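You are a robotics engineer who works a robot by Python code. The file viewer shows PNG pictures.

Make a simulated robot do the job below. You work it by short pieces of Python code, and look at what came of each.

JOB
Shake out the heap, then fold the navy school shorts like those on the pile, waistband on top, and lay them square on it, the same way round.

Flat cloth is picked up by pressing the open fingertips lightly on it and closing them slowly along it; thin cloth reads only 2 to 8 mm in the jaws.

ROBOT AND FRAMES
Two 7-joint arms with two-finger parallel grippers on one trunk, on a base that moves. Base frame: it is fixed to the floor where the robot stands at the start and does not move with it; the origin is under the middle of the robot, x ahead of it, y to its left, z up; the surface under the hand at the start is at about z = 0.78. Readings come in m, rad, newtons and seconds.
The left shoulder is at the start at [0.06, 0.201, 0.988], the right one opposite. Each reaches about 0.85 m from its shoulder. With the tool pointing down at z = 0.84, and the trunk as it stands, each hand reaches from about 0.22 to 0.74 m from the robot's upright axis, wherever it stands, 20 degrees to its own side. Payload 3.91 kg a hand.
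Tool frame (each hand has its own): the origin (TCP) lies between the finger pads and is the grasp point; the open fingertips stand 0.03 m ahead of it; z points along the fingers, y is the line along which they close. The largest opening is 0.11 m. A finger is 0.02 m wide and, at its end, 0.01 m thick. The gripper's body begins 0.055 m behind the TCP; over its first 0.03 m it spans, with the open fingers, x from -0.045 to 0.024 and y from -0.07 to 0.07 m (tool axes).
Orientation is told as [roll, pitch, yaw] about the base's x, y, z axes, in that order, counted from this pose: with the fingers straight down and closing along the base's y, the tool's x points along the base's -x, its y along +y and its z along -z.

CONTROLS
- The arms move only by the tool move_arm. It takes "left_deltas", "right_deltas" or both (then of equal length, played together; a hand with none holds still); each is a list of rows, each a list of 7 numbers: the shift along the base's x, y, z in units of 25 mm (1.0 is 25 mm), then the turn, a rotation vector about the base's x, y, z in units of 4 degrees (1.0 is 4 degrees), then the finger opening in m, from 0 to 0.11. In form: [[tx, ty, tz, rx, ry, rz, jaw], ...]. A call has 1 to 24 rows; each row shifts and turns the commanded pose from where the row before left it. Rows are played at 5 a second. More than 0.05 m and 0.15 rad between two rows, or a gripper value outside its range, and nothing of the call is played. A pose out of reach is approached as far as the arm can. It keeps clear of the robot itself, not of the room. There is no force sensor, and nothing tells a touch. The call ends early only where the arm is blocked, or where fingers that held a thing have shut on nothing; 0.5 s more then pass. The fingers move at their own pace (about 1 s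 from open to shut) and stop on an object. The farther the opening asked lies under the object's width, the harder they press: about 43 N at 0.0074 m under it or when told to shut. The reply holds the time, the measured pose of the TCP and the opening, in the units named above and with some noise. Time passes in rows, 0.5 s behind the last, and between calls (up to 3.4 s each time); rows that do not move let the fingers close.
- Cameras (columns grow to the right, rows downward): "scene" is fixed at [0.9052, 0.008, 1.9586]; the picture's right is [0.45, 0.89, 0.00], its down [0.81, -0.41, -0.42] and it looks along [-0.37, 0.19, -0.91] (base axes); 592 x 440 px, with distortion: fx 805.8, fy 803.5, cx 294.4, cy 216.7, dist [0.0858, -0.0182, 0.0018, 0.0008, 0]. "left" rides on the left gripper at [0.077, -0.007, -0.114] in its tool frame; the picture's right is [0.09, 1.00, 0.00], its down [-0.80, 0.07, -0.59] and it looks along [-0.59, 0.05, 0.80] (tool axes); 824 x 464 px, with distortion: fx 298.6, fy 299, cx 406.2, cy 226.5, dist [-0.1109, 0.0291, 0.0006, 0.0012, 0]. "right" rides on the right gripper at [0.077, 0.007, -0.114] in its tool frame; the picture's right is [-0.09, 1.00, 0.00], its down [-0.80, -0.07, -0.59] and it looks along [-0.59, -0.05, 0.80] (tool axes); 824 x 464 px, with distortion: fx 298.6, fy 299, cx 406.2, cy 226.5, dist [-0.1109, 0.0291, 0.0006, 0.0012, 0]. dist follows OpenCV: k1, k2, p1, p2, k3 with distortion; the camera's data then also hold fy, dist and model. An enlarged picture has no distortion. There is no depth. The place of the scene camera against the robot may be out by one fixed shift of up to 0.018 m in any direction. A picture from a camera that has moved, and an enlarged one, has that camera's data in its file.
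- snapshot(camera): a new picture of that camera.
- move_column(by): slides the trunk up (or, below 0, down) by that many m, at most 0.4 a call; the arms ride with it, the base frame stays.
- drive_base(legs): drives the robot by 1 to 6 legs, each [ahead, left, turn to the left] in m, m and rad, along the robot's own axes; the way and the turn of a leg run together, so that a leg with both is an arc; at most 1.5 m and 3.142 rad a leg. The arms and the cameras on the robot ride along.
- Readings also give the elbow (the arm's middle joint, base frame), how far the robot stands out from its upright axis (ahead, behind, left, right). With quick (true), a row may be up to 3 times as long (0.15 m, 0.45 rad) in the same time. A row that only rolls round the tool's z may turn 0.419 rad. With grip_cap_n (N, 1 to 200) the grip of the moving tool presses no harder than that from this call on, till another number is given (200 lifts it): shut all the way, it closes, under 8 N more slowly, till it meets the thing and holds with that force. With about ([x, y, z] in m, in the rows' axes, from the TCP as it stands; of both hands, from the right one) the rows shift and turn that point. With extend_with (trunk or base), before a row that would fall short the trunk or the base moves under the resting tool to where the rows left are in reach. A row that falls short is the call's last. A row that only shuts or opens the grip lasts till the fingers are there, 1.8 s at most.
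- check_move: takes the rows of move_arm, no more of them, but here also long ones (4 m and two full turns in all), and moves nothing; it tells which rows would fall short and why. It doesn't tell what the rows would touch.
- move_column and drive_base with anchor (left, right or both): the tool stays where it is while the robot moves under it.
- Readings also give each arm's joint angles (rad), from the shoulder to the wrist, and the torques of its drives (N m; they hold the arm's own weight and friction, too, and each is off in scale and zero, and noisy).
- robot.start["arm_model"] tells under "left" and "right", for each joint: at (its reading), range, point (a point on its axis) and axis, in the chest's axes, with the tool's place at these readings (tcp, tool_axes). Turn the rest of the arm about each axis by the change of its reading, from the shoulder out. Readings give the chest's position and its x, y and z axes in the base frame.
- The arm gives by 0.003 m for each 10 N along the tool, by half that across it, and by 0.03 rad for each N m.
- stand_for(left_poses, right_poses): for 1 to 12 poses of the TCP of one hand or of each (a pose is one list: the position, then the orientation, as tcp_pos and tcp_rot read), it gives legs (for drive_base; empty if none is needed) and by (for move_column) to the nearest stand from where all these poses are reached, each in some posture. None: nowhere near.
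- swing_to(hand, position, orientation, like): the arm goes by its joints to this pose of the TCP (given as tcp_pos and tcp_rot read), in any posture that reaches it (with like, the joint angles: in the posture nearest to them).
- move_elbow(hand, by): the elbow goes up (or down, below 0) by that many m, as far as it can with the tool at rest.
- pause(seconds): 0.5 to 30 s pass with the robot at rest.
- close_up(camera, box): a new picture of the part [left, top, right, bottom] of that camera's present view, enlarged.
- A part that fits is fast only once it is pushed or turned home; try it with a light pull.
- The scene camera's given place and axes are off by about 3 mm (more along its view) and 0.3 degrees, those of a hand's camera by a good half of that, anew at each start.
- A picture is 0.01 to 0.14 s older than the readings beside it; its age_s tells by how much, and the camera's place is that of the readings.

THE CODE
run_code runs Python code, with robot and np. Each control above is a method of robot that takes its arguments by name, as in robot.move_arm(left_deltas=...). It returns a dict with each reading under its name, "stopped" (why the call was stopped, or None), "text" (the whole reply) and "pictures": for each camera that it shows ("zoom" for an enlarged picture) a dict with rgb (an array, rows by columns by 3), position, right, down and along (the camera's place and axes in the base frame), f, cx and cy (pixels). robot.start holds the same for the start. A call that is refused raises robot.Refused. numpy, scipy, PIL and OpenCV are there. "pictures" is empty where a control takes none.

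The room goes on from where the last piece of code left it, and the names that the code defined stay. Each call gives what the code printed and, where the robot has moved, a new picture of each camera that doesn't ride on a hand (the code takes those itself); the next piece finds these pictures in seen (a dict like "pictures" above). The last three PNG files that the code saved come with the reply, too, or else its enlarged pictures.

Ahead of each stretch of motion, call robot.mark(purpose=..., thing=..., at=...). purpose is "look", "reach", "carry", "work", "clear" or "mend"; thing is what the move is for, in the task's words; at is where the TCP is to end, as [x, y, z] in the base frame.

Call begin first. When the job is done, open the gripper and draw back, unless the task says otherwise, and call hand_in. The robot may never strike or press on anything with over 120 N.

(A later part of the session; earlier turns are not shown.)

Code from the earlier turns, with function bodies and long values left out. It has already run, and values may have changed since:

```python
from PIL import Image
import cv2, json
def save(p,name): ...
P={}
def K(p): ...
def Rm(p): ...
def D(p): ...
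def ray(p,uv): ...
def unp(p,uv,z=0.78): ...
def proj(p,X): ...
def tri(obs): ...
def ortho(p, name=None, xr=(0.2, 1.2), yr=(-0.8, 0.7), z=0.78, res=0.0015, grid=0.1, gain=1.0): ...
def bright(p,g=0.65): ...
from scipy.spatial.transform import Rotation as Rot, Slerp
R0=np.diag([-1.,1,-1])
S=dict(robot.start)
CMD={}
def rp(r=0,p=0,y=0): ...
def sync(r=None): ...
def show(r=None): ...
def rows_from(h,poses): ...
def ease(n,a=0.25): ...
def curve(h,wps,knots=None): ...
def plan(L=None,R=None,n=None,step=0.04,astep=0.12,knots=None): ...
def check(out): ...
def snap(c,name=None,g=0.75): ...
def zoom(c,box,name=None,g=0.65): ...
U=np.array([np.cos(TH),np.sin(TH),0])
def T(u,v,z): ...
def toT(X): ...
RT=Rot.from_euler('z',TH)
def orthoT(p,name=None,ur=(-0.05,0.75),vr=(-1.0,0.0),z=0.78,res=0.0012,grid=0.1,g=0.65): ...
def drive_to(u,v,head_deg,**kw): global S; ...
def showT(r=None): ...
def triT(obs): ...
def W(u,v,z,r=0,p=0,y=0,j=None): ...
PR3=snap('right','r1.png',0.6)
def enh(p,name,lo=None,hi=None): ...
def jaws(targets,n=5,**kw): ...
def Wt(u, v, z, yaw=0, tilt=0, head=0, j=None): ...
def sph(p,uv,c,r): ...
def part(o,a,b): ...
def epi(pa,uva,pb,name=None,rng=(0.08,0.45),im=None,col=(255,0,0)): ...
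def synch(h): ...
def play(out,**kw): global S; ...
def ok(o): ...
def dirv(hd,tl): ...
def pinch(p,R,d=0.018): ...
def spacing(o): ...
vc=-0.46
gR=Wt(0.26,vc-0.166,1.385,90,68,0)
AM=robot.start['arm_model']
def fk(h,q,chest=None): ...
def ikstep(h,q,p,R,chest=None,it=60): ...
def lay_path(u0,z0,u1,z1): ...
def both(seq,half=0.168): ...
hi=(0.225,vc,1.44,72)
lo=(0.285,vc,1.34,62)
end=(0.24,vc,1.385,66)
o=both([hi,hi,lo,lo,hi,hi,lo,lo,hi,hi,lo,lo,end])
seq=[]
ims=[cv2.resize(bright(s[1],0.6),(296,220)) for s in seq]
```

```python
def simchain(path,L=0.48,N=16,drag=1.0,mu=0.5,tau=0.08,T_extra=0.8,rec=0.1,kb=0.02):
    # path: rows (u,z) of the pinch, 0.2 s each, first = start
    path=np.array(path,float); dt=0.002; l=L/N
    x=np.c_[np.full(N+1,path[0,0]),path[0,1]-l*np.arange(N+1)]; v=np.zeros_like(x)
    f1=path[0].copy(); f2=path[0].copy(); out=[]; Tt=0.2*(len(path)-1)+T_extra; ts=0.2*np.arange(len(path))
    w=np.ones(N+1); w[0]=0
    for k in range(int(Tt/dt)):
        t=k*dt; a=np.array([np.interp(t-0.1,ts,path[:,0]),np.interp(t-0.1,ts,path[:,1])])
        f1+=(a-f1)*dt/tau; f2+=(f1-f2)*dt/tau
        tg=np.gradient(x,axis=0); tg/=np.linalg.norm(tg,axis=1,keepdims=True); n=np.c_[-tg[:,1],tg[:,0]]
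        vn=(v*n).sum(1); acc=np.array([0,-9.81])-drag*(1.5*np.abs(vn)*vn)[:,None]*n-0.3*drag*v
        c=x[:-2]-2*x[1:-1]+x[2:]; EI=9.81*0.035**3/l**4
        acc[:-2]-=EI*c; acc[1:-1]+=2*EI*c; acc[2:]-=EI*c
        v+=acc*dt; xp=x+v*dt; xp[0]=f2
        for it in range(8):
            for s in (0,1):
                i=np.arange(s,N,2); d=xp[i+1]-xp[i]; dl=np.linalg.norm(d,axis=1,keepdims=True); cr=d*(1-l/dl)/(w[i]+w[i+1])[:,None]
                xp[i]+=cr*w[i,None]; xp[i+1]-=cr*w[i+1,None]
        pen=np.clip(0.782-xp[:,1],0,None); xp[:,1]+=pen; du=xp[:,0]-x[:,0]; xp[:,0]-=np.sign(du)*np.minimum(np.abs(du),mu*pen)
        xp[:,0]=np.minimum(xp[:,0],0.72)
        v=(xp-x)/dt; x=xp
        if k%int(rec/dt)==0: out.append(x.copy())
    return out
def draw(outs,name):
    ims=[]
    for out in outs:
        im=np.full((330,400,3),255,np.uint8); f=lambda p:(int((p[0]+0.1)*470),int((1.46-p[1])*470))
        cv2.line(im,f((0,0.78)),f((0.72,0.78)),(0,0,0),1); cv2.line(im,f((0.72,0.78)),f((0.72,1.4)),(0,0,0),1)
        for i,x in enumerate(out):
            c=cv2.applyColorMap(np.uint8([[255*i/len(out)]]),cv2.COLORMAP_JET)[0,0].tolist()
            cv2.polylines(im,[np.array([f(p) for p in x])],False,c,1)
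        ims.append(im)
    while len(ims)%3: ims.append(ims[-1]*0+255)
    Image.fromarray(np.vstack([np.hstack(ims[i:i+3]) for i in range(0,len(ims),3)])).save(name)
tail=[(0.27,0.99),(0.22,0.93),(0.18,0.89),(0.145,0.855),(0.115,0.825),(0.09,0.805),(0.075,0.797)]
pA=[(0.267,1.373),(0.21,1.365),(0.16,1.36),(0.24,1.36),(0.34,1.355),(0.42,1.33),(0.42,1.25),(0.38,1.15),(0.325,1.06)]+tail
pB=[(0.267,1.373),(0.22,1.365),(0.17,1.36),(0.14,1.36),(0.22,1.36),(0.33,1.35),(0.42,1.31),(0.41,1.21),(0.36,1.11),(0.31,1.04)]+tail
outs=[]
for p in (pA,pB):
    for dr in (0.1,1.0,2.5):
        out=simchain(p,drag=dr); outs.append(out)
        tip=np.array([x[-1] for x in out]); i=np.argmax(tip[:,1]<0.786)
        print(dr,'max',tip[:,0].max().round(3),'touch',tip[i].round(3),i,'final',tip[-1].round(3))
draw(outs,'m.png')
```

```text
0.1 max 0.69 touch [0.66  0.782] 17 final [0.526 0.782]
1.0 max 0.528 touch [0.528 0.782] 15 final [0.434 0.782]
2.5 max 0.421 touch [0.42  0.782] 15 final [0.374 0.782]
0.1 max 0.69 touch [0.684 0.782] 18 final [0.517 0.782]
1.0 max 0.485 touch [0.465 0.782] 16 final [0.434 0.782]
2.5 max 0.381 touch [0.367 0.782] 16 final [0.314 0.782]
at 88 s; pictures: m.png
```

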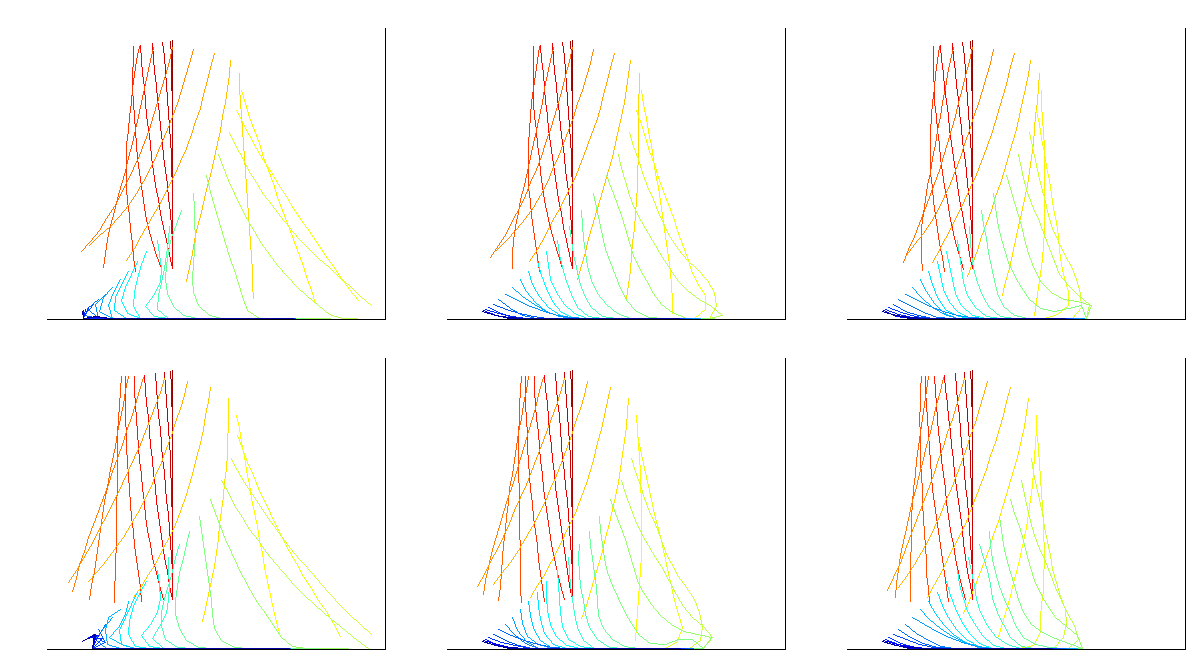

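```python
from scipy.optimize import least_squares
def chest_at(u,v,hd,z=0.9874):
    return (T(u,v,z),(RT*rp(0,0,hd)).as_matrix())
def ikopt(h,q0,p,R,chest=None,wq=0.002,marg=0.03):
    rg=np.array(AM[h]['range']); Rt=R.as_matrix()@R0; q0=np.clip(q0,rg[:,0]+marg+1e-4,rg[:,1]-marg-1e-4)
    def f(q):
        t,Rc,_,_=fk(h,q,chest); return np.r_[p-t,0.3*Rot.from_matrix(Rt@Rc.T).as_rotvec(),wq*(q-q0)]
    s=least_squares(f,q0,bounds=(rg[:,0]+marg,rg[:,1]-marg),max_nfev=60)
    return s.x,np.linalg.norm(s.fun[:6])
for (bu,bv,hd,cz) in [(-0.286,-0.483,0,0.9874),(-0.24,-0.483,0,0.9874),(-0.24,-0.62,0,0.9874),(-0.24,-0.483,0,1.14),(-0.24,-0.62,0,1.14),(-0.24,-0.7,0,1.14)]:
    res=[]
    for h,sg in (('left',1),('right',-1)):
        q=np.array(S[h+'_joint angles']); best=0
        for u in np.arange(0.30,0.66,0.02):
            p,R,_=Wt(u,-0.40+sg*0.168,1.30,-90*sg,82,0)
            q,e=ikopt(h,q,p,R,chest_at(bu,bv,hd,cz))
            if e>0.003: break
            best=u; el=toT(fk(h,q,chest_at(bu,bv,hd,cz))[2][3]).round(2)
        res.append((h,round(best,2),el))
    print((bu,bv,hd,cz),res)
zoom('scene',[60,100,320,300],'z1.png',0.5)
Image.fromarray(bright(PR3,0.45)[:300,560:]).resize((792,900)).save('z2.png')
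```

```text
(-0.286, -0.483, 0, 0.9874) [('left', np.float64(0.52), array([ 0.04, -0.22,  1.19])), ('right', np.float64(0.44), array([-0.06, -0.54,  1.24]))]
(-0.24, -0.483, 0, 0.9874) [('left', np.float64(0.56), array([ 0.08, -0.21,  1.19])), ('right', np.float64(0.48), array([-0.02, -0.54,  1.25]))]
(-0.24, -0.62, 0, 0.9874) [('left', np.float64(0.54), array([ 0.07, -0.32,  1.19])), ('right', np.float64(0.48), array([ 0.01, -0.62,  1.18]))]
(-0.24, -0.483, 0, 1.14) [('left', np.float64(0.64), array([ 0.13, -0.26,  1.26])), ('right', np.float64(0.48), array([-0.02, -0.56,  1.41]))]
(-0.24, -0.62, 0, 1.14) [('left', np.float64(0.6), array([ 0.1 , -0.33,  1.3 ])), ('right', np.float64(0.52), array([ 0.01, -0.58,  1.28]))]
(-0.24, -0.7, 0, 1.14) [('left', np.float64(0.58), array([ 0.1 , -0.36,  1.27])), ('right', np.float64(0.5), array([ 0.  , -0.65,  1.28]))]
at 92 s; pictures: z1.png, z2.png
```

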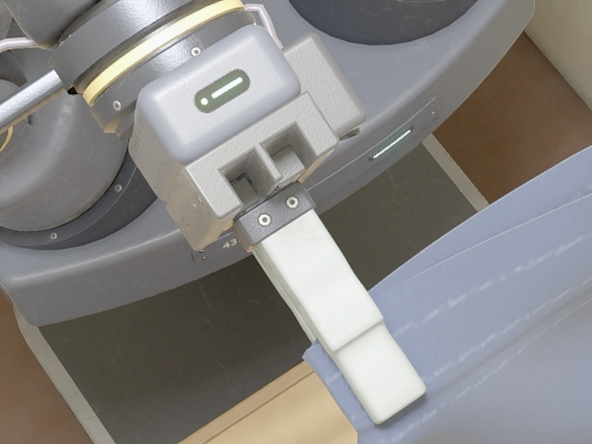

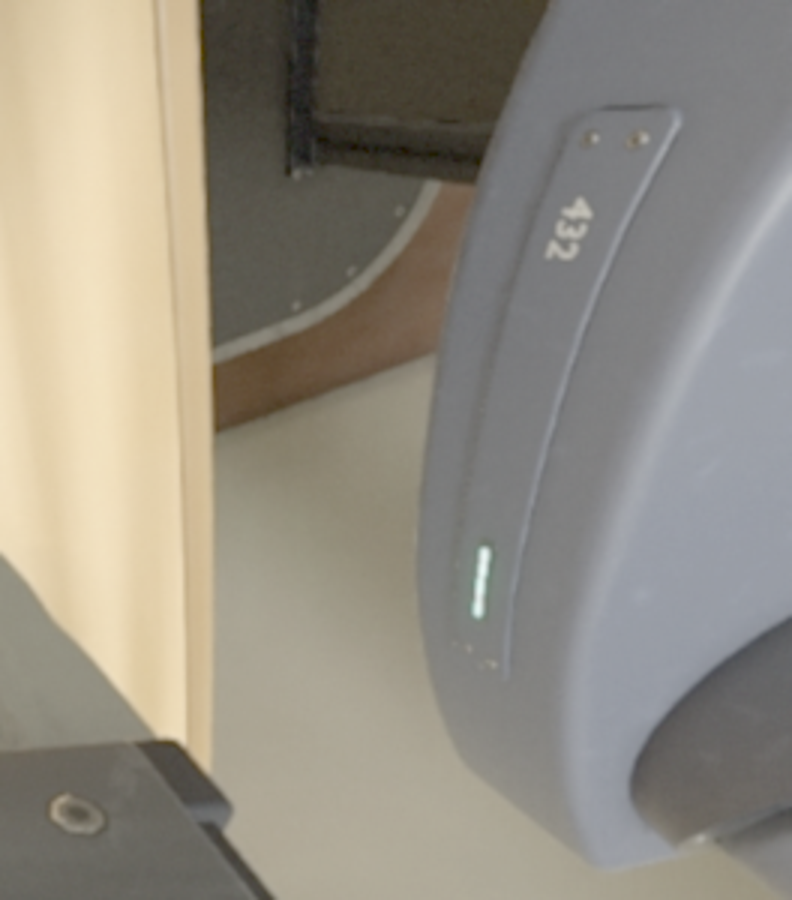

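```python
sc=snap('scene')
led=tri([(PR3,(721,193.5)),(sc,(235.5,165))]); print('led',toT(led[0])-[-0.286,-0.483,0],led[1])
print('led start',tri([(P['scene'],(129,148))])[0] if False else '')
for zz in (0.68,0.70,0.72,0.74,0.76):
    print(zz,(toT(unp(PR3,[(710,110),(702,190),(717,255)],zz))-[-0.286,-0.483,0]).round(3).tolist(),(toT(unp(sc,[(175,215),(76,246),(295,115)],zz))-[-0.286,-0.483,0]).round(3).tolist())
# column foot: seen in PR3 and in the early scene zoom (base at start)
for zz in (0.15,0.2,0.25,0.3,0.35):
    print(zz,(toT(unp(PR3,[(658,57)],zz))-[-0.286,-0.483,0]).round(3), unp(P['scene'],[(-76.7+187/1.306+0*0,208/1.306)],zz).round(3))
```

```text
led [0.18167646 0.06108418 0.78067536] [array([-3.6,  1.6]), array([-1.9, -1. ])]
led start 
0.68 [[0.119, 0.009, 0.68], [0.112, 0.148, 0.68], [0.06, 0.328, 0.68]] [[0.156, -0.053, 0.68], [0.105, -0.22, 0.68], [0.115, 0.237, 0.68]]
0.7 [[0.136, -0.004, 0.7], [0.13, 0.127, 0.7], [0.081, 0.298, 0.7]] [[0.165, -0.056, 0.7], [0.115, -0.221, 0.7], [0.125, 0.229, 0.7]]
0.72 [[0.154, -0.018, 0.72], [0.148, 0.107, 0.72], [0.101, 0.268, 0.72]] [[0.174, -0.059, 0.72], [0.125, -0.221, 0.72], [0.135, 0.222, 0.72]]
0.74 [[0.171, -0.031, 0.74], [0.165, 0.086, 0.74], [0.122, 0.239, 0.74]] [[0.184, -0.062, 0.74], [0.135, -0.221, 0.74], [0.145, 0.214, 0.74]]
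0.76 [[0.188, -0.044, 0.76], [0.183, 0.066, 0.76], [0.142, 0.209, 0.76]] [[0.193, -0.065, 0.76], [0.146, -0.221, 0.76], [0.155, 0.207, 0.76]]
0.15 [[-0.174  0.128  0.15 ]] [[-0.239 -0.066  0.15 ]]
0.2 [[-0.14   0.107  0.2  ]] [[-0.207 -0.064  0.2  ]]
0.25 [[-0.106  0.087  0.25 ]] [[-0.176 -0.062  0.25 ]]
0.3 [[-0.071  0.066  0.3  ]] [[-0.144 -0.06   0.3  ]]
0.35 [[-0.037  0.046  0.35 ]] [[-0.112 -0.058  0.35 ]]
at 95 s; pictures: none, as the robot has not moved
```

```python
ZS10=zoom('scene',[190,250,510,440],'z1.png',0.5)
ZL10=zoom('left',[0,110,320,370],'z2.png',0.5)
ZR10=zoom('right',[540,130,824,370],'z3.png',0.5)
```

```text
at 98 s; pictures: z1.png, z2.png, z3.png
```

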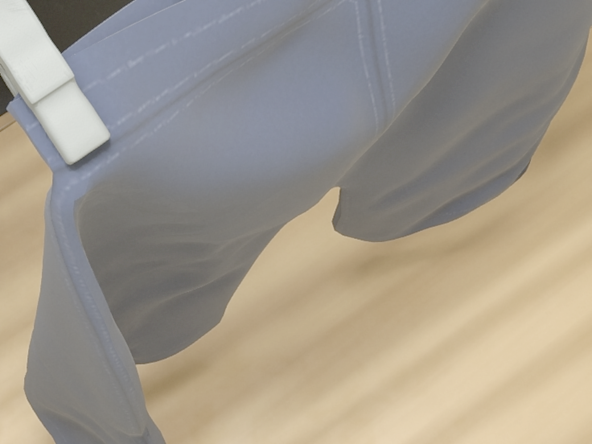

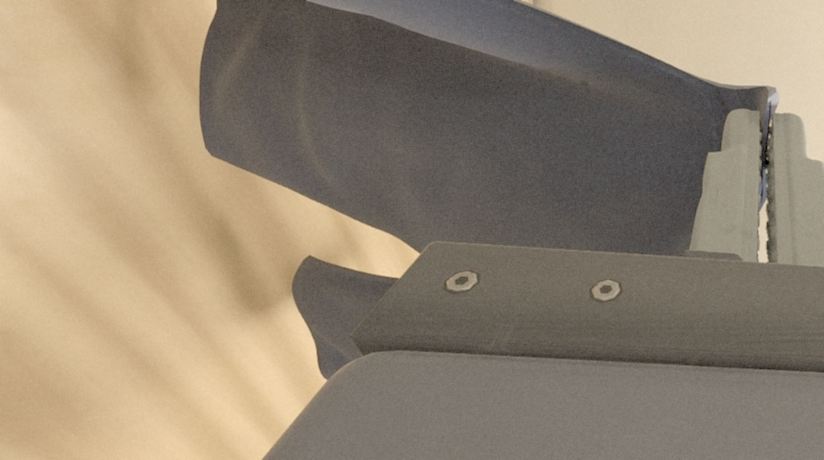

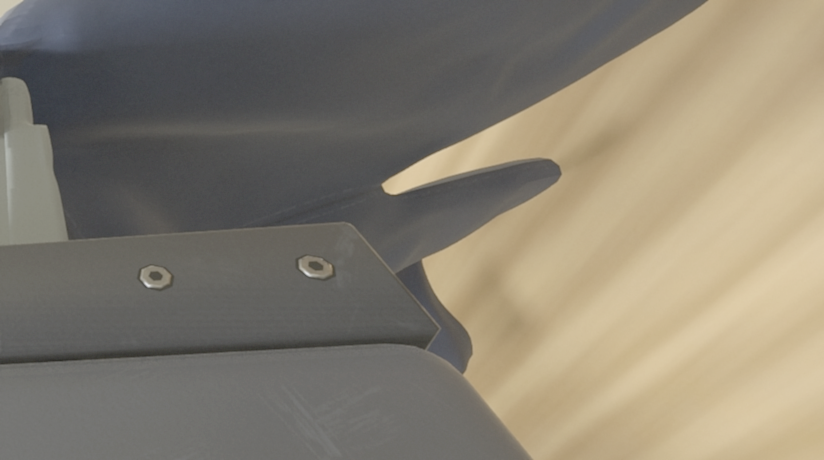

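```python
print('left inner hem',triT([(ZS10,(334,228)),(ZL10,(207,152)),(ZR10,(558,165))]))
print('left inner hem',triT([(ZS10,(334,228)),(ZL10,(207,152))]))
print('right inner hem',triT([(ZS10,(220,321)),(ZL10,(308,257))]))
print('crotch',triT([(ZS10,(337,188)),(ZR10,(385,190))]))
def lay_rows(u0,ztouch,u1,z1,n=22):
    rows=[(u0,ztouch+0.035),(u0,ztouch+0.02),(u0-0.008,ztouch+0.003),(u0-0.028,ztouch-0.012),(u0-0.058,ztouch-0.03)]
    a=np.array(rows[-1]); b=np.array([u1+0.06,z1+0.05]); m=int(np.ceil(np.linalg.norm(b-a)/0.042))
    rows+=[tuple(a+(b-a)*k/m) for k in range(1,m+1)]+[(u1+0.035,z1+0.025),(u1+0.015,z1+0.008),(u1,z1)]
    return rows
outs=[]
for dr in (0.1,1,2.5):
    out=simchain(lay_rows(0.60,0.782+0.49,0.06,0.795),L=0.49,drag=dr); outs.append(out); print(out[-1][-1])
draw(outs,'m.png')
```

```text
left inner hem (array([ 0.2653, -0.4424,  0.9029]), [[-0.9, -6.0], [7.4, -3.6], [5.7, -3.3]])
left inner hem (array([ 0.2649, -0.4446,  0.8956]), [[-4.4, -1.7], [3.2, -3.5]])
right inner hem (array([ 0.275 , -0.5568,  0.9196]), [[-4.1, -2.0], [2.3, -3.0]])
crotch (array([ 0.2854, -0.4752,  1.0901]), [[0.5, -1.3], [0.1, -1.3]])
[0.54899558 0.782     ]
[0.54899567 0.782     ]
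[0.54899155 0.782     ]
at 98 s; pictures: m.png
```

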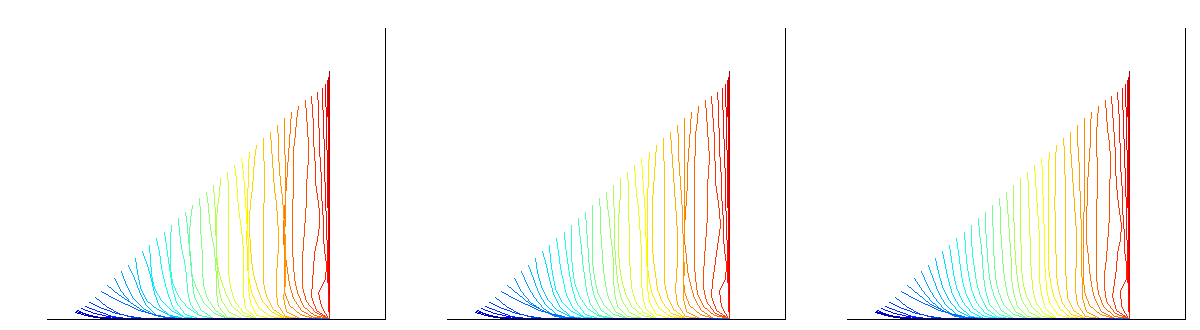

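```python
robot.mark(purpose='carry',thing='lay the shaken shorts flat on the table',at=list(map(float,T(0.56,-0.56,1.30))))
r=robot.move_column(by=0.15,anchor='both'); S=r; print(r['text'][:300]); sync(r); showT()
```

```text
t: 101.0
left_tcp_pos: [0.6087, 0.3889, 1.3846]
left_tcp_rot: [1.15, 0.002, -1.405]
left_opening: 0.0028
left_joint angles: [0.054, -0.019, 0.471, 1.684, -1.004, 0.62, -0.798]
left_joint torques: [-2.81, -5.87, 2.84, -8.8, -0.47, -0.66, -0.06]
left_elbow: [0.121, 0.435, 1.454]
right_tcp_pos: [0.6643
left uvz [ 0.2405 -0.2923  1.3846] cmd [ 0.2405 -0.2923  1.3846] rpy [ 65.9   0.1 -90.3] open 0.0028 elbow [-0.23 -0.16  1.45] q [0.054, -0.019, 0.471, 1.684, -1.004, 0.62, -0.798]
right uvz [ 0.2389 -0.6282  1.3849] cmd [ 0.2389 -0.6282  1.3849] rpy [-66.    0.   90.1] open 0.0031 elbow [-0.25 -0.56  1.45] q [1.452, -0.738, 1.237, 1.677, -2.351, -0.534, 1.091]
t 101.0 stopped None base uv [-0.286 -0.483] -0.0 chest z 1.1364 out [0.56, 0.29, 0.39, 0.29]
at 101 s; pictures: scene
```

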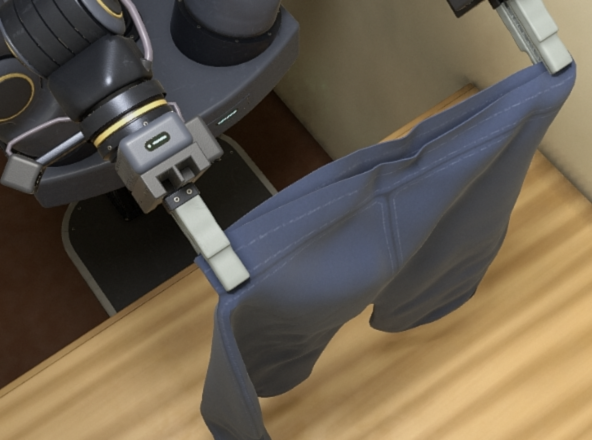

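```python
def tips2tcp(u,z,tl): return u-0.03*np.sin(np.radians(tl)), z+0.03*np.cos(np.radians(tl))
def simseq(seq,qs,base,half=0.168,every=3):
    for h,sg in (('left',1),('right',-1)):
        q=qs[h]
        for k,(u,v,z,tl) in enumerate(seq):
            p,R,_=Wt(u,v+sg*half,z,-90*sg,tl,0)
            q,e=ikopt(h,q,p,R,chest_at(*base))
            if h=='right' and (k%every==0 or k==len(seq)-1) or e>0.003: print(h,np.round([u,v,z,tl],2),q.round(2),round(e,4),toT(fk(h,q,chest_at(*base))[2][3]).round(2))
        qs[h]=q
    return qs
qs={h:np.array(S[h+'_joint angles']) for h in ('left','right')}
B1=(-0.14,-0.52,0,1.136)
s1=[(0.386+0.18*a,-0.497+0.10*a,1.385-0.08*a,66+10*a) for a in np.linspace(0,1,7)]
s2=[(0.566-0.33*a,-0.397-0.063*min(1,1.5*a),1.305-0.33*a,76-28*a) for a in np.linspace(0,1,10)]
qs=simseq(s1+s2,qs,B1)
for bu in (-0.2,-0.25,-0.31): qs=simseq(s2[-1:],qs,(bu,-0.52,0,1.136))
s3=[(0.236-0.19*a,-0.46,0.975-0.16*a,48-28*a) for a in np.linspace(0,1,7)]
qs=simseq(s3,qs,(-0.31,-0.52,0,1.136))
```

```text
right [ 0.39 -0.5   1.38 66.  ] [ 1.47 -0.75  1.26  1.66 -2.35 -0.54  1.1 ] 0.0 [-0.1  -0.59  1.45]
right [ 0.48 -0.45  1.34 71.  ] [ 1.8  -0.83  1.64  1.53 -2.19 -0.29  1.07] 0.0 [-0.03 -0.57  1.43]
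right [ 0.57 -0.4   1.3  76.  ] [ 2.07 -1.03  1.86  1.27 -2.08 -0.15  1.11] 0.0 [ 0.06 -0.54  1.39]
right [ 0.49 -0.42  1.23 69.78] [ 2.01 -0.78  2.11  1.66 -2.23  0.11  1.02] 0.0 [ 0.02 -0.6   1.44]
right [ 0.38 -0.45  1.12 60.44] [ 2.06 -0.58  2.33  2.13 -2.45  0.38  1.15] 0.0 [ 0.01 -0.67  1.46]
right [ 0.27 -0.46  1.01 51.11] [ 2.17 -0.69  2.54  2.47 -2.62  0.65  1.48] 0.0 [ 0.04 -0.65  1.44]
right [ 0.24 -0.46  0.97 48.  ] [ 2.12 -0.85  2.54  2.55 -2.71  0.74  1.73] 0.0 [ 0.05 -0.6   1.42]
right [ 0.24 -0.46  0.97 48.  ] [ 2.22 -0.85  2.49  2.37 -2.8   0.61  1.68] 0.0 [ 0.01 -0.61  1.42]
right [ 0.24 -0.46  0.97 48.  ] [ 2.22 -0.91  2.43  2.21 -2.83  0.47  1.71] 0.0082 [-0.03 -0.59  1.4 ]
right [ 0.24 -0.46  0.97 48.  ] [ 2.22 -1.    2.36  2.01 -2.83  0.32  1.75] 0.0222 [-0.08 -0.57  1.38]
right [ 0.24 -0.46  0.98 48.  ] [ 2.22 -1.    2.36  2.01 -2.83  0.32  1.75] 0.0222 [-0.08 -0.57  1.38]
right [ 0.2  -0.46  0.95 43.33] [ 2.22 -1.02  2.4   2.07 -2.83  0.32  1.77] 0.0231 [-0.08 -0.57  1.38]
right [ 0.17 -0.46  0.92 38.67] [ 2.22 -1.05  2.44  2.13 -2.83  0.32  1.8 ] 0.0251 [-0.07 -0.56  1.38]
right [ 0.14 -0.46  0.9  34.  ] [ 2.22 -1.09  2.48  2.17 -2.83  0.32  1.83] 0.0279 [-0.07 -0.55  1.37]
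right [ 0.11 -0.46  0.87 29.33] [ 2.22 -1.14  2.53  2.21 -2.83  0.33  1.88] 0.0316 [-0.07 -0.54  1.35]
right [ 0.08 -0.46  0.84 24.67] [ 2.22 -1.19  2.54  2.21 -2.83  0.27  1.9 ] 0.0407 [-0.06 -0.53  1.34]
right [ 0.05 -0.46  0.82 20.  ] [ 2.19 -1.25  2.54  2.2  -2.83  0.19  1.95] 0.0592 [-0.07 -0.51  1.33]
at 101 s; pictures: none, as the robot has not moved
```

```python
q0=np.array(S['right_joint angles']); pR,RR,_=CMD['right']; pLp=pinch(*CMD['left'][:2])
def dev(qa,qb,n=21):
    ps=[];an=[];sp=[]
    for a in np.linspace(0,1,n):
        t,Rc,_,_=fk('right',qa+(qb-qa)*a); ps.append(toT(t)); an.append(np.degrees(Rot.from_matrix(Rc@(RR.as_matrix()@R0).T).magnitude())); sp.append(np.linalg.norm(t+Rc[:,2]*0.018-pLp))
    ps=np.array(ps); return (ps.min(0)-ps[0]).round(3),(ps.max(0)-ps[0]).round(3),round(max(an),1),round(min(sp),3),round(max(sp),3)
for seed in ([0,0,0.45,1.68,-1.0,0.62,-0.8],[0.3,0,0.8,1.68,-1.0,0.62,-0.8],[0.6,0.0,1.1,1.68,-1.0,0.62,-0.8],[-0.3,0.1,0.0,1.68,-0.6,0.5,-1.0],[0.3,-0.1,0.6,1.68,-1.0,0.5,-0.8],[0.3,-0.3,0.4,1.68,-0.5,0.4,-1.0]):
    qb,e=ikopt('right',np.array(seed,float),pR,RR)
    print(qb.round(2),round(e,4),toT(fk('right',qb)[2][3]).round(2),dev(q0,qb))
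```

```text
[-0.06  0.05  0.49  1.67 -1.16  0.72 -0.62] 0.0 [-0.21 -0.8   1.45] (array([-0.047, -0.066, -0.001]), array([0.003, 0.007, 0.166]), np.float64(35.5), np.float64(0.332), np.float64(0.435))
[ 0.24  0.06  0.81  1.67 -1.18  0.74 -0.61] 0.0 [-0.21 -0.8   1.45] (array([-0.03 , -0.049, -0.001]), array([0.003, 0.009, 0.148]), np.float64(32.8), np.float64(0.331), np.float64(0.411))
[ 0.49  0.08  1.09  1.67 -1.22  0.77 -0.59] 0.0 [-0.2  -0.81  1.45] (array([-0.015, -0.035, -0.001]), array([0.005, 0.012, 0.131]), np.float64(30.6), np.float64(0.329), np.float64(0.391))
[-0.45  0.04  0.09  1.67 -1.13  0.71 -0.63] 0.0 [-0.21 -0.79  1.46] (array([-0.066, -0.09 , -0.001]), array([0.004, 0.005, 0.183]), np.float64(38.5), np.float64(0.334), np.float64(0.464))
[ 0.14  0.05  0.71  1.67 -1.17  0.73 -0.61] 0.0 [-0.21 -0.8   1.45] (array([-0.035, -0.054, -0.001]), array([0.003, 0.008, 0.154]), np.float64(33.7), np.float64(0.332), np.float64(0.418))
[ 0.02  0.05  0.58  1.67 -1.16  0.73 -0.62] 0.0 [-0.21 -0.8   1.45] (array([-0.042, -0.061, -0.001]), array([0.003, 0.008, 0.161]), np.float64(34.8), np.float64(0.332), np.float64(0.428))
at 101 s; pictures: none, as the robot has not moved
```

```python
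def ikfix(q0,p,R,q2):
    rg=np.array(AM['right']['range']); Rt=R.as_matrix()@R0
    def f(q):
        t,Rc,_,_=fk('right',q); return np.r_[p-t,0.3*Rot.from_matrix(Rt@Rc.T).as_rotvec(),q[1]-q2,0.002*(q-q0)]
    s=least_squares(f,np.clip(q0,rg[:,0]+0.031,rg[:,1]-0.031),bounds=(rg[:,0]+0.03,rg[:,1]-0.03)); return s.x,np.linalg.norm(s.fun[:6])
for du in (0,-0.01,-0.02):
    pp=pR+U*du; q=q0.copy(); path=[q0]
    for q2 in np.arange(-0.65,0.31,0.1):
        q,e=ikfix(q,pp,RR,q2); path.append(q); print(du,q.round(2),round(e,4),toT(fk('right',q)[2][3]).round(2))
    print('direct',dev(q0,path[-2]))
    for m in (2,3,4,5): print('via',m,dev(q0,path[m]),dev(path[m],path[-2]))
```

```text
0 [ 1.42 -0.65  1.3   1.67 -2.57 -0.47  1.25] 0.0 [-0.26 -0.58  1.46]
0 [ 1.38 -0.55  1.36  1.68 -2.83 -0.43  1.44] 0.0028 [-0.26 -0.62  1.47]
0 [ 1.36 -0.46  1.37  1.69 -2.83 -0.39  1.37] 0.0238 [-0.26 -0.65  1.47]
0 [ 1.33 -0.36  1.37  1.71 -2.83 -0.34  1.29] 0.0443 [-0.25 -0.68  1.47]
0 [ 1.3  -0.26  1.37  1.74 -2.83 -0.28  1.21] 0.0642 [-0.25 -0.71  1.47]
0 [ 1.26 -0.17  1.36  1.78 -2.83 -0.21  1.13] 0.0833 [-0.24 -0.75  1.47]
0 [ 1.2  -0.07  1.34  1.81 -2.83 -0.12  1.05] 0.1015 [-0.23 -0.78  1.46]
0 [-1.93  0.07 -1.79  1.81 -2.83 -0.12  1.05] 0.1015 [-0.23 -0.78  1.46]
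0 [-1.89  0.17 -1.78  1.78 -2.83 -0.21  1.13] 0.0833 [-0.24 -0.75  1.47]
0 [-1.84  0.26 -1.77  1.74 -2.83 -0.28  1.21] 0.0642 [-0.25 -0.71  1.47]
direct (array([-0.101, -0.169, -0.053]), array([0.028, 0.   , 0.129]), np.float64(33.8), np.float64(0.337), np.float64(0.515))
via 2 (array([-0.   , -0.003, -0.004]), array([0.002, 0.   , 0.   ]), np.float64(0.8), np.float64(0.337), np.float64(0.339)) (array([-0.061, -0.126, -0.048]), array([0.027, 0.   , 0.094]), np.float64(27.4), np.float64(0.337), np.float64(0.465))
via 3 (array([ 0.   , -0.01 , -0.005]), array([0.005, 0.   , 0.   ]), np.float64(4.0), np.float64(0.337), np.float64(0.346)) (array([-0.045, -0.101, -0.047]), array([0.024, 0.   , 0.073]), np.float64(24.9), np.float64(0.345), np.float64(0.447))
via 4 (array([ 0.   , -0.019, -0.008]), array([0.008, 0.   , 0.   ]), np.float64(7.4), np.float64(0.337), np.float64(0.354)) (array([-0.03 , -0.077, -0.046]), array([0.022, 0.   , 0.052]), np.float64(22.7), np.float64(0.353), np.float64(0.429))
via 5 (array([ 0.   , -0.027, -0.014]), array([0.012, 0.   , 0.   ]), np.float64(10.6), np.float64(0.337), np.float64(0.361)) (array([-0.017, -0.054, -0.043]), array([0.02 , 0.   , 0.033]), np.float64(20.7), np.float64(0.36), np.float64(0.412))
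-0.01 [ 1.37 -0.65  1.27  1.7  -2.59 -0.47  1.26] 0.0 [-0.27 -0.59  1.46]
-0.01 [ 1.32 -0.55  1.32  1.7  -2.83 -0.43  1.44] 0.0042 [-0.27 -0.62  1.47]
-0.01 [ 1.3  -0.46  1.32  1.72 -2.83 -0.39  1.36] 0.0253 [-0.27 -0.65  1.47]
-0.01 [ 1.27 -0.36  1.31  1.74 -2.83 -0.34  1.29] 0.0459 [-0.26 -0.68  1.47]
-0.01 [ 1.22 -0.26  1.3   1.76 -2.83 -0.28  1.21] 0.0659 [-0.26 -0.72  1.47]
-0.01 [ 1.17 -0.17  1.28  1.79 -2.83 -0.2   1.13] 0.0852 [-0.25 -0.75  1.47]
-0.01 [ 1.08 -0.07  1.23  1.83 -2.83 -0.11  1.05] 0.1036 [-0.24 -0.78  1.46]
-0.01 [-2.04  0.07 -1.9   1.82 -2.83 -0.11  1.05] 0.1035 [-0.24 -0.78  1.46]
-0.01 [-1.98  0.17 -1.86  1.79 -2.83 -0.2   1.13] 0.0852 [-0.25 -0.75  1.47]
-0.01 [-1.92  0.26 -1.84  1.76 -2.83 -0.28  1.21] 0.0659 [-0.26 -0.72  1.47]
direct (array([-0.102, -0.17 , -0.057]), array([0.026, 0.   , 0.129]), np.float64(34.3), np.float64(0.337), np.float64(0.516))
via 2 (array([-0.007, -0.003, -0.002]), array([0., 0., 0.]), np.float64(0.7), np.float64(0.337), np.float64(0.34)) (array([-0.055, -0.122, -0.054]), array([0.033, 0.   , 0.087]), np.float64(27.7), np.float64(0.338), np.float64(0.461))
via 3 (array([-0.004, -0.011, -0.004]), array([0., 0., 0.]), np.float64(4.2), np.float64(0.337), np.float64(0.347)) (array([-0.04 , -0.097, -0.053]), array([0.03 , 0.   , 0.066]), np.float64(25.2), np.float64(0.346), np.float64(0.443))
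via 4 (array([-0.003, -0.02 , -0.009]), array([0.001, 0.   , 0.   ]), np.float64(7.6), np.float64(0.337), np.float64(0.354)) (array([-0.026, -0.074, -0.051]), array([0.026, 0.   , 0.047]), np.float64(22.9), np.float64(0.354), np.float64(0.425))
via 5 (array([-0.002, -0.028, -0.015]), array([0.005, 0.   , 0.   ]), np.float64(10.8), np.float64(0.337), np.float64(0.362)) (array([-0.014, -0.05 , -0.048]), array([0.023, 0.   , 0.028]), np.float64(20.9), np.float64(0.36), np.float64(0.409))
-0.02 [ 1.32 -0.65  1.23  1.73 -2.61 -0.47  1.28] 0.0 [-0.28 -0.59  1.46]
-0.02 [ 1.27 -0.55  1.27  1.73 -2.83 -0.43  1.43] 0.006 [-0.28 -0.62  1.47]
-0.02 [ 1.24 -0.46  1.26  1.74 -2.83 -0.39  1.36] 0.0272 [-0.27 -0.65  1.47]
-0.02 [ 1.2  -0.36  1.25  1.76 -2.83 -0.34  1.28] 0.0479 [-0.27 -0.69  1.47]
-0.02 [ 1.15 -0.26  1.23  1.78 -2.83 -0.28  1.21] 0.0681 [-0.26 -0.72  1.47]
-0.02 [ 1.08 -0.17  1.19  1.81 -2.83 -0.2   1.13] 0.0876 [-0.25 -0.75  1.47]
-0.02 [ 0.98 -0.07  1.13  1.84 -2.83 -0.11  1.05] 0.1062 [-0.24 -0.78  1.46]
-0.02 [-2.15  0.07 -2.    1.84 -2.83 -0.11  1.05] 0.1062 [-0.24 -0.78  1.46]
-0.02 [-2.06  0.17 -1.95  1.81 -2.83 -0.2   1.13] 0.0875 [-0.25 -0.75  1.47]
-0.02 [-1.99  0.26 -1.91  1.78 -2.83 -0.28  1.21] 0.0681 [-0.26 -0.72  1.47]
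direct (array([-0.104, -0.171, -0.062]), array([0.023, 0.   , 0.129]), np.float64(34.7), np.float64(0.337), np.float64(0.517))
via 2 (array([-0.017, -0.004, -0.002]), array([0., 0., 0.]), np.float64(1.0), np.float64(0.337), np.float64(0.34)) (array([-0.05 , -0.117, -0.061]), array([0.039, 0.   , 0.079]), np.float64(27.9), np.float64(0.339), np.float64(0.457))
via 3 (array([-0.012, -0.012, -0.004]), array([0., 0., 0.]), np.float64(4.5), np.float64(0.337), np.float64(0.348)) (array([-0.035, -0.093, -0.059]), array([0.035, 0.   , 0.06 ]), np.float64(25.4), np.float64(0.347), np.float64(0.439))
via 4 (array([-0.008, -0.02 , -0.009]), array([0.   , 0.   , 0.001]), np.float64(7.9), np.float64(0.337), np.float64(0.355)) (array([-0.022, -0.07 , -0.056]), array([0.03 , 0.   , 0.042]), np.float64(23.1), np.float64(0.354), np.float64(0.422))
via 5 (array([-0.007, -0.029, -0.016]), array([0.   , 0.   , 0.003]), np.float64(11.1), np.float64(0.337), np.float64(0.363)) (array([-0.012, -0.047, -0.052]), array([0.025, 0.   , 0.024]), np.float64(21.0), np.float64(0.36), np.float64(0.406))
at 101 s; pictures: none, as the robot has not moved
```

```python
def dev2(qa,qb,pL,n=21):
    ps=[];sp=[]
    for a in np.linspace(0,1,n):
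        t,Rc,_,_=fk('right',qa+(qb-qa)*a); ps.append(toT(t)); sp.append(np.linalg.norm(t+Rc[:,2]*0.018-pL))
    ps=np.array(ps); return (ps.min(0)-ps[0]).round(3),(ps.max(0)-ps[0]).round(3),round(min(sp),3),round(max(sp),3)
for (u,z,tl) in [(0.24,1.385,80),(0.24,1.385,86),(0.22,1.385,82),(0.22,1.385,88),(0.24,1.40,85)]:
    q=q0.copy()
    for a in np.linspace(0,1,6)[1:]:
        p,R,_=Wt(0.239+(u-0.239)*a,-0.628+0.008*a,1.385+(z-1.385)*a,90,66+(tl-66)*a,0); q,e=ikstep('right',q,p,R)
    pL=pinch(*Wt(u,-0.30,z,-90,tl,0)[:2])
    print((u,z,tl),'after tilt',q.round(2))
    for q2 in (0.1,0.2):
        sd=q.copy(); sd[1]=q2; sd[5]=0.5; sd[4]=-1.5; sd[6]=-0.1; sd[2]=1.8
        qb,e=ikfix(sd,p,R,q2); print('   ',qb.round(2),round(e,4),dev2(q,qb,pL))
```

```text
(0.24, 1.385, 80) after tilt [ 1.33 -0.58  1.37  1.85 -2.27 -0.04  0.91]
    [ 0.74  0.1   1.35  1.85 -1.77  0.69 -0.09] 0.0001 (array([-0.008, -0.01 , -0.   ]), array([0.   , 0.001, 0.048]), np.float64(0.319), np.float64(0.333))
    [ 0.83  0.2   1.52  1.85 -1.82  0.8  -0.12] 0.0001 (array([-0.004, -0.007, -0.   ]), array([0.   , 0.003, 0.044]), np.float64(0.318), np.float64(0.329))
(0.24, 1.385, 86) after tilt [ 1.29 -0.42  1.47  1.91 -2.33  0.22  0.86]
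    [ 0.73  0.1   1.32  1.91 -2.02  0.7   0.14] 0.0002 (array([-0.009, -0.009, -0.   ]), array([0.   , 0.   , 0.031]), np.float64(0.32), np.float64(0.331))
    [ 0.83  0.2   1.5   1.91 -2.04  0.8   0.07] 0.0001 (array([-0.006, -0.006, -0.   ]), array([0.   , 0.   , 0.028]), np.float64(0.32), np.float64(0.327))
(0.22, 1.385, 82) after tilt [ 1.2  -0.56  1.3   1.92 -2.28  0.03  0.9 ]
    [ 1.22  0.1   1.86  1.92 -1.84  0.73 -0.02] 0.0 (array([ 0., -0., -0.]), array([0.013, 0.013, 0.002]), np.float64(0.306), np.float64(0.32))
    [ 1.05  0.2   1.78  1.92 -1.87  0.83 -0.06] 0.0 (array([ 0., -0., -0.]), array([0.01 , 0.012, 0.013]), np.float64(0.308), np.float64(0.32))
(0.22, 1.385, 88) after tilt [ 1.13 -0.4   1.37  1.98 -2.35  0.29  0.86]
    [ 1.18  0.1   1.8   1.98 -2.08  0.74  0.2 ] 0.0 (array([ 0.   , -0.   , -0.002]), array([0.006, 0.009, 0.   ]), np.float64(0.311), np.float64(0.32))
    [ 1.04  0.2   1.74  1.98 -2.09  0.84  0.12] 0.0 (array([ 0., -0., -0.]), array([0.005, 0.008, 0.004]), np.float64(0.312), np.float64(0.32))
(0.24, 1.4, 85) after tilt [ 1.28 -0.49  1.4   1.86 -2.3   0.1   0.87]
    [ 0.79  0.1   1.4   1.86 -1.92  0.7   0.03] 0.0001 (array([-0.007, -0.007, -0.   ]), array([0.   , 0.   , 0.033]), np.float64(0.32), np.float64(0.329))
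    [ 0.85  0.2   1.55  1.86 -1.95  0.8  -0.03] 0.0001 (array([-0.005, -0.005, -0.   ]), array([0.   , 0.001, 0.031]), np.float64(0.319), np.float64(0.326))
at 101 s; pictures: none, as the robot has not moved
```

```python
o=plan(L=[Wt(0.225,vc+0.162,1.385,-90,83,0,0.0)],R=[Wt(0.225,vc-0.162,1.385,90,83,0,0.0)],astep=0.1)
robot.mark(purpose='carry',thing='lay the shaken shorts flat on the table',at=list(map(float,o['right'][-1][0])))
if ok(o): play(o)
showT()
q=np.array(S['right_joint angles']); p,R,_=CMD['right']; pL=pinch(*CMD['left'][:2])
best=None
for q1 in (0.9,1.1,1.3):
    sd=np.array([q1,0.15,q1+0.65,q[3],-1.9,0.75,0.0]); qb,e=ikfix(sd,p,R,0.15); d=dev2(q,qb,pL); print(qb.round(2),round(e,4),d)
    sc_=np.abs(np.r_[d[0],d[1]]).max()
    if e<0.002 and (best is None or sc_<best[0]): best=(sc_,qb,d)
print(best)
```

```text
every row is in reach
left uvz [ 0.2244 -0.2983  1.3849] cmd [ 0.225 -0.298  1.385] rpy [ 83.    0.  -89.9] open 0.0028 elbow [-0.26 -0.17  1.45] q [0.096, -0.101, 0.483, 1.939, -1.862, 0.438, 0.068]
right uvz [ 0.2252 -0.6226  1.3853] cmd [ 0.225 -0.622  1.385] rpy [-82.9   0.1  90.1] open 0.0031 elbow [-0.29 -0.64  1.47] q [1.199, -0.513, 1.318, 1.92, -2.278, 0.072, 0.86]
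t 102.4 stopped None base uv [-0.286 -0.483] -0.0 chest z 1.1365 out [0.54, 0.29, 0.38, 0.29]
[ 1.06  0.15  1.72  1.92 -1.9   0.77 -0.01] 0.0 (array([ 0.   ,  0.   , -0.001]), array([0.008, 0.009, 0.011]), np.float64(0.316), np.float64(0.325))
[ 1.06  0.15  1.72  1.92 -1.9   0.77 -0.01] 0.0 (array([ 0.   ,  0.   , -0.001]), array([0.008, 0.009, 0.011]), np.float64(0.316), np.float64(0.325))
[ 1.06  0.15  1.72  1.92 -1.9   0.77 -0.01] 0.0 (array([ 0.   ,  0.   , -0.001]), array([0.008, 0.009, 0.01 ]), np.float64(0.316), np.float64(0.325))
(np.float64(0.01), array([ 1.05893656,  0.14999871,  1.72456023,  1.91835323, -1.89818603,
        0.76723273, -0.00833084]), (array([ 0.   ,  0.   , -0.001]), array([0.008, 0.009, 0.01 ]), np.float64(0.316), np.float64(0.325)))
at 102 s; pictures: scene
```

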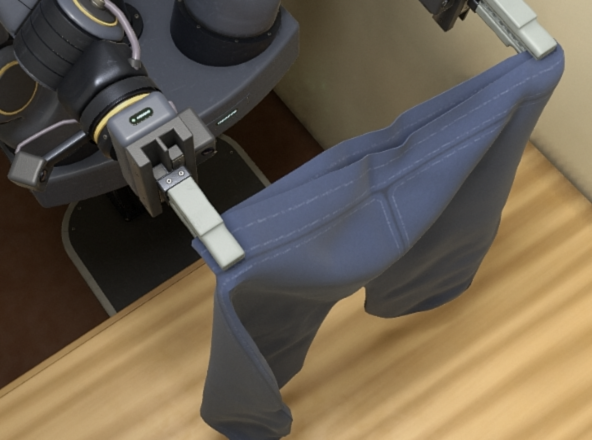

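```python
r=robot.swing_to(hand='right',position=list(map(float,p)),orientation=list(map(float,R.as_euler('xyz'))),like=list(map(float,best[1])))
S=r; print(r['stopped'],r['text'][:200]); showT()
qs={h:np.array(S[h+'_joint angles']) for h in ('left','right')}
B1=(-0.20,-0.50,0,1.136)
s1=[(0.31+0.256*a,-0.477+0.08*a,1.385-0.08*a,83-7*a) for a in np.linspace(0,1,7)]
s2=[(0.566-0.33*a,-0.397-0.063*min(1,1.5*a),1.305-0.33*a,76-28*a) for a in np.linspace(0,1,10)]
qs=simseq(s1+s2,qs,B1)
for bu in (-0.25,-0.31): qs=simseq(s2[-1:],qs,(bu,-0.5,0,1.136))
qs=simseq(s3,qs,(-0.31,-0.5,0,1.136))
```

```text
None t: 109.1
left_tcp_pos: [0.5946, 0.3797, 1.3852]
left_tcp_rot: [1.449, 0.002, -1.398]
left_opening: 0.0028
left_joint angles: [0.096, -0.099, 0.483, 1.941, -1.866, 0.438, 0.073]
left_joint torques: [-2
left uvz [ 0.225  -0.299   1.3852] cmd [ 0.225 -0.298  1.385] rpy [ 83.    0.1 -89.9] open 0.0028 elbow [-0.26 -0.17  1.46] q [0.096, -0.099, 0.483, 1.941, -1.866, 0.438, 0.073]
right uvz [ 0.2251 -0.6212  1.3853] cmd [ 0.225 -0.622  1.385] rpy [-82.8  -0.1  90.2] open 0.0031 elbow [-0.2  -0.84  1.43] q [1.061, 0.176, 1.752, 1.922, -1.899, 0.794, -0.028]
t 109.1 stopped None base uv [-0.286 -0.483] -0.0 chest z 1.1376 out [0.54, 0.29, 0.38, 0.44]
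right [ 0.31 -0.48  1.38 83.  ] [ 1.07  0.18  1.75  1.92 -1.91  0.79 -0.03] 0.0 [-0.11 -0.87  1.43]
right [ 0.44 -0.44  1.34 79.5 ] [ 0.35  0.69  1.23  1.57 -2.15  1.   -0.22] 0.0 [ 0.06 -0.86  1.36]
right [ 0.57 -0.4   1.3  76.  ] [ 0.06  1.03  1.09  1.   -2.18  0.88 -0.48] 0.0 [ 0.15 -0.78  1.3 ]
right [ 0.49 -0.42  1.23 69.78] [ 0.27  0.93  1.11  1.45 -2.2   0.99 -0.24] 0.0 [ 0.12 -0.84  1.3 ]
right [ 0.38 -0.45  1.12 60.44] [ 0.51  0.86  1.13  1.95 -2.23  1.09  0.03] 0.0 [ 0.08 -0.89  1.3 ]
right [ 0.27 -0.46  1.01 51.11] [ 0.59  0.96  1.04  2.3  -2.36  1.25  0.28] 0.0 [ 0.09 -0.91  1.26]
right [ 0.24 -0.46  0.97 48.  ] [ 0.58  1.04  0.97  2.4  -2.43  1.34  0.36] 0.0 [ 0.1  -0.91  1.24]
right [ 0.24 -0.46  0.97 48.  ] [ 0.58  1.05  0.97  2.23 -2.4   1.22  0.26] 0.0 [ 0.05 -0.91  1.24]
right [ 0.24 -0.46  0.97 48.  ] [ 0.55  1.08  0.95  2.03 -2.36  1.1   0.13] 0.0 [ 0.   -0.9   1.23]
right [ 0.24 -0.46  0.98 48.  ] [ 0.55  1.08  0.95  2.03 -2.36  1.1   0.13] 0.0 [ 0.   -0.9   1.23]
right [ 0.14 -0.46  0.9  34.  ] [ 0.59  1.18  0.86  2.2  -2.31  1.17  0.21] 0.0 [ 0.01 -0.91  1.2 ]
right [ 0.05 -0.46  0.82 20.  ] [ 0.62  1.35  0.71  2.28 -2.34  1.21  0.29] 0.0 [ 0.02 -0.91  1.14]
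at 109 s; pictures: scene
```

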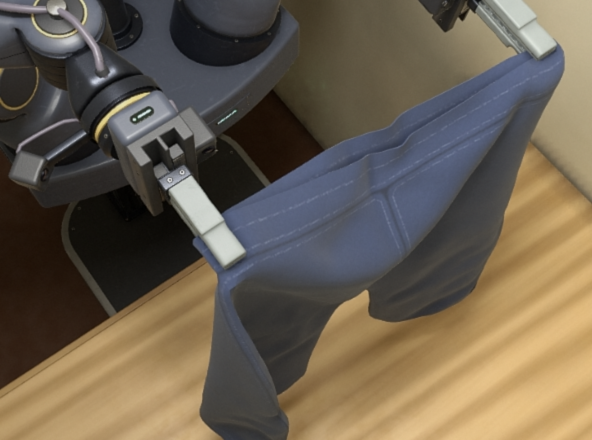

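```python
def both2(seq,half=0.168):
    o={'left':[],'right':[]}
    for (u,v,z,tl) in seq:
        a=list(Wt(u,v+half,z,-90,tl,0,0.0)); a[0]=a[0]+a[1].apply([0,0,0.012])
        o['left'].append(tuple(a)); o['right'].append(Wt(u,v-half,z,90,tl,0,0.0))
    return o
v0=-0.39
sm=lambda a:a-np.sin(2*np.pi*a)/(2*np.pi)*0.7
ext=[(0.225+(0.565-0.225)*sm(a),vc+(v0-vc)*sm(a),1.385-0.08*sm(a),83-3*sm(a)) for a in np.linspace(0,1,14)[1:]]
oe=both2(ext)
tipsrows=lay_rows(0.595,1.262,0.07,0.797)
lay=[]
for k,(u,z) in enumerate(tipsrows):
    a=(0.595-u)/(0.595-0.07); tl=80-55*a**1.3
    tu,tz=tips2tcp(u,z,tl); lay.append((tu,v0+(vc-v0)*min(1,a/0.45),tz,tl))
ol=both2(lay); print(len(lay),np.round(lay,3))
ok({h:oe[h]+ol[h] for h in oe})
qs={h:np.array(S[h+'_joint angles']) for h in ('left','right')}
q=qs['left']
for p,R,j in oe['left']+ol['left']:
    q,e=ikstep('left',q,p,R); print(toT(fk('left',q)[2][3]).round(2)[1],end=' ')
```

```text
22 [[ 5.6500e-01 -3.9000e-01  1.3020e+00  8.0000e+01]
 [ 5.6500e-01 -3.9000e-01  1.2870e+00  8.0000e+01]
 [ 5.5700e-01 -3.9200e-01  1.2700e+00  7.9761e+01]
 [ 5.3800e-01 -3.9800e-01  1.2560e+00  7.8783e+01]
 [ 5.0800e-01 -4.0700e-01  1.2390e+00  7.6862e+01]
 [ 4.7900e-01 -4.1600e-01  1.2120e+00  7.4679e+01]
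 [ 4.5000e-01 -4.2400e-01  1.1860e+00  7.2262e+01]
 [ 4.2200e-01 -4.3300e-01  1.1600e+00  6.9654e+01]
 [ 3.9300e-01 -4.4200e-01  1.1340e+00  6.6884e+01]
 [ 3.6500e-01 -4.5000e-01  1.1080e+00  6.3972e+01]
 [ 3.3600e-01 -4.5900e-01  1.0820e+00  6.0931e+01]
 [ 3.0800e-01 -4.6000e-01  1.0550e+00  5.7774e+01]
 [ 2.8000e-01 -4.6000e-01  1.0290e+00  5.4509e+01]
 [ 2.5200e-01 -4.6000e-01  1.0030e+00  5.1145e+01]
 [ 2.2400e-01 -4.6000e-01  9.7700e-01  4.7688e+01]
 [ 1.9600e-01 -4.6000e-01  9.5100e-01  4.4143e+01]
 [ 1.6900e-01 -4.6000e-01  9.2500e-01  4.0515e+01]
 [ 1.4100e-01 -4.6000e-01  8.9900e-01  3.6809e+01]
 [ 1.1400e-01 -4.6000e-01  8.7200e-01  3.3027e+01]
 [ 9.0000e-02 -4.6000e-01  8.4800e-01  2.9718e+01]
 [ 7.1000e-02 -4.6000e-01  8.3200e-01  2.7034e+01]
 [ 5.7000e-02 -4.6000e-01  8.2400e-01  2.5000e+01]]
every row is in reach
-0.17 -0.17 -0.17 -0.16 -0.16 -0.16 -0.16 -0.16 -0.18 -0.18 -0.17 -0.17 -0.18 -0.18 -0.18 -0.18 -0.19 -0.17 -0.15 -0.14 -0.14 -0.13 -0.13 -0.13 -0.13 -0.12 -0.12 -0.12 -0.11 -0.11 -0.1 -0.1 -0.1 -0.09 -0.09
at 111 s; pictures: scene
```

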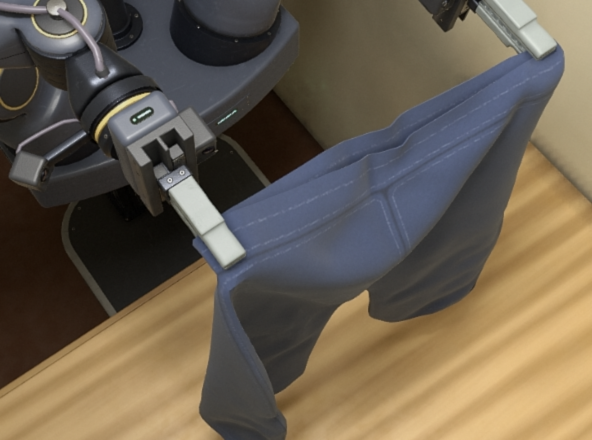

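```python
robot.mark(purpose='carry',thing='lay the shaken shorts flat on the table',at=list(map(float,oe['right'][-1][0])))
play(oe); showT()
snap('left','l1.png',0.6); snap('right','r1.png',0.6)
```

```text
left uvz [ 0.5535 -0.2221  1.3076] cmd [ 0.5532 -0.222   1.3071] rpy [ 80.   -0.2 -89.9] open 0.0028 elbow [ 0.04 -0.17  1.32] q [0.152, 0.925, 0.559, 0.686, -1.337, 0.318, -1.007]
right uvz [ 0.5653 -0.5581  1.3049] cmd [ 0.565 -0.558  1.305] rpy [-80.    0.1  90. ] open 0.0031 elbow [ 0.09 -0.69  1.26] q [-0.11, 1.204, 1.011, 0.475, -2.073, 0.621, -0.752]
t 114.2 stopped None base uv [-0.286 -0.483] -0.0 chest z 1.1378 out [0.88, 0.29, 0.38, 0.29]
at 115 s; pictures: scene, l1.png, r1.png
```

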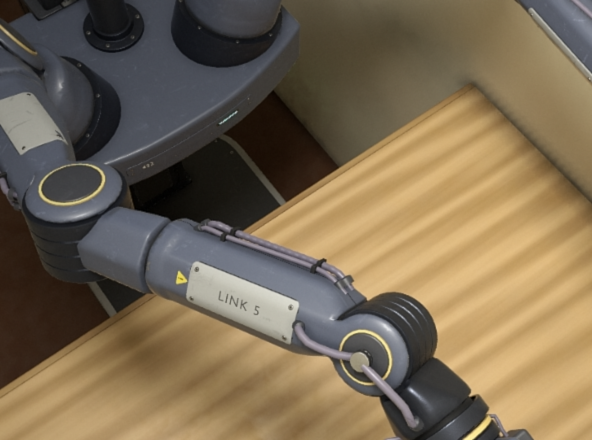

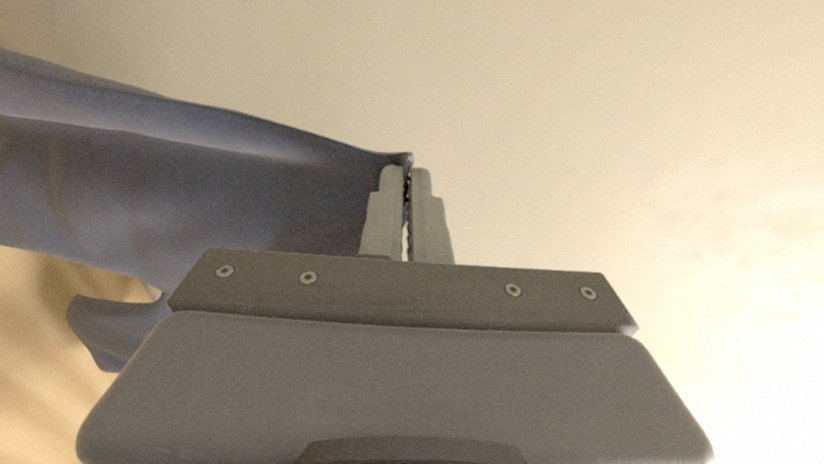

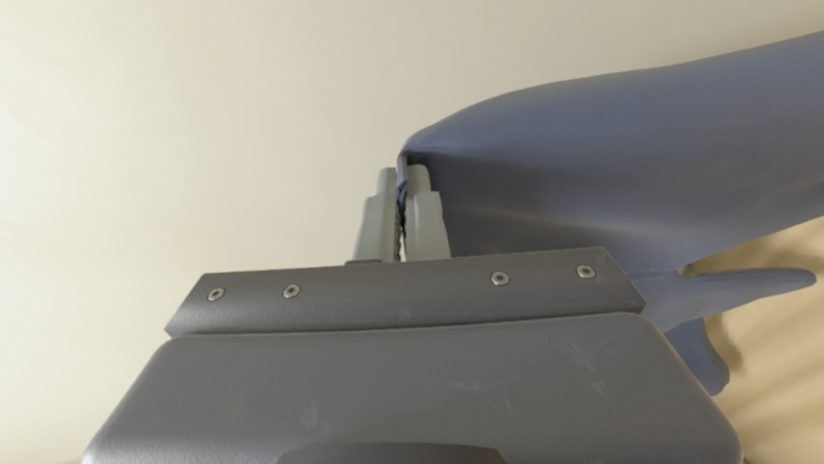

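```python
robot.mark(purpose='carry',thing='lay the shaken shorts flat on the table',at=list(map(float,ol['right'][-1][0])))
play(part(ol,0,14)); showT()
PLa=snap('left','l1.png',0.6); PRa=snap('right','r1.png',0.6)
```

```text
left uvz [ 0.2418 -0.2925  1.0121] cmd [ 0.2427 -0.292   1.0108] rpy [ 50.9   0.  -90.1] open 0.0028 elbow [-0.04 -0.11  1.37] q [0.405, 0.635, 0.541, 2.162, -2.452, 0.716, 0.494]
right uvz [ 0.2527 -0.6278  1.0033] cmd [ 0.252  -0.628   1.0033] rpy [-51.1  -0.2  90.2] open 0.0031 elbow [ 0.   -0.9   1.27] q [0.6, 0.953, 0.958, 2.11, -2.374, 1.051, 0.185]
t 118.7 stopped None base uv [-0.286 -0.483] -0.0 chest z 1.1373 out [0.57, 0.29, 0.44, 0.49]
at 119 s; pictures: scene, l1.png, r1.png
```

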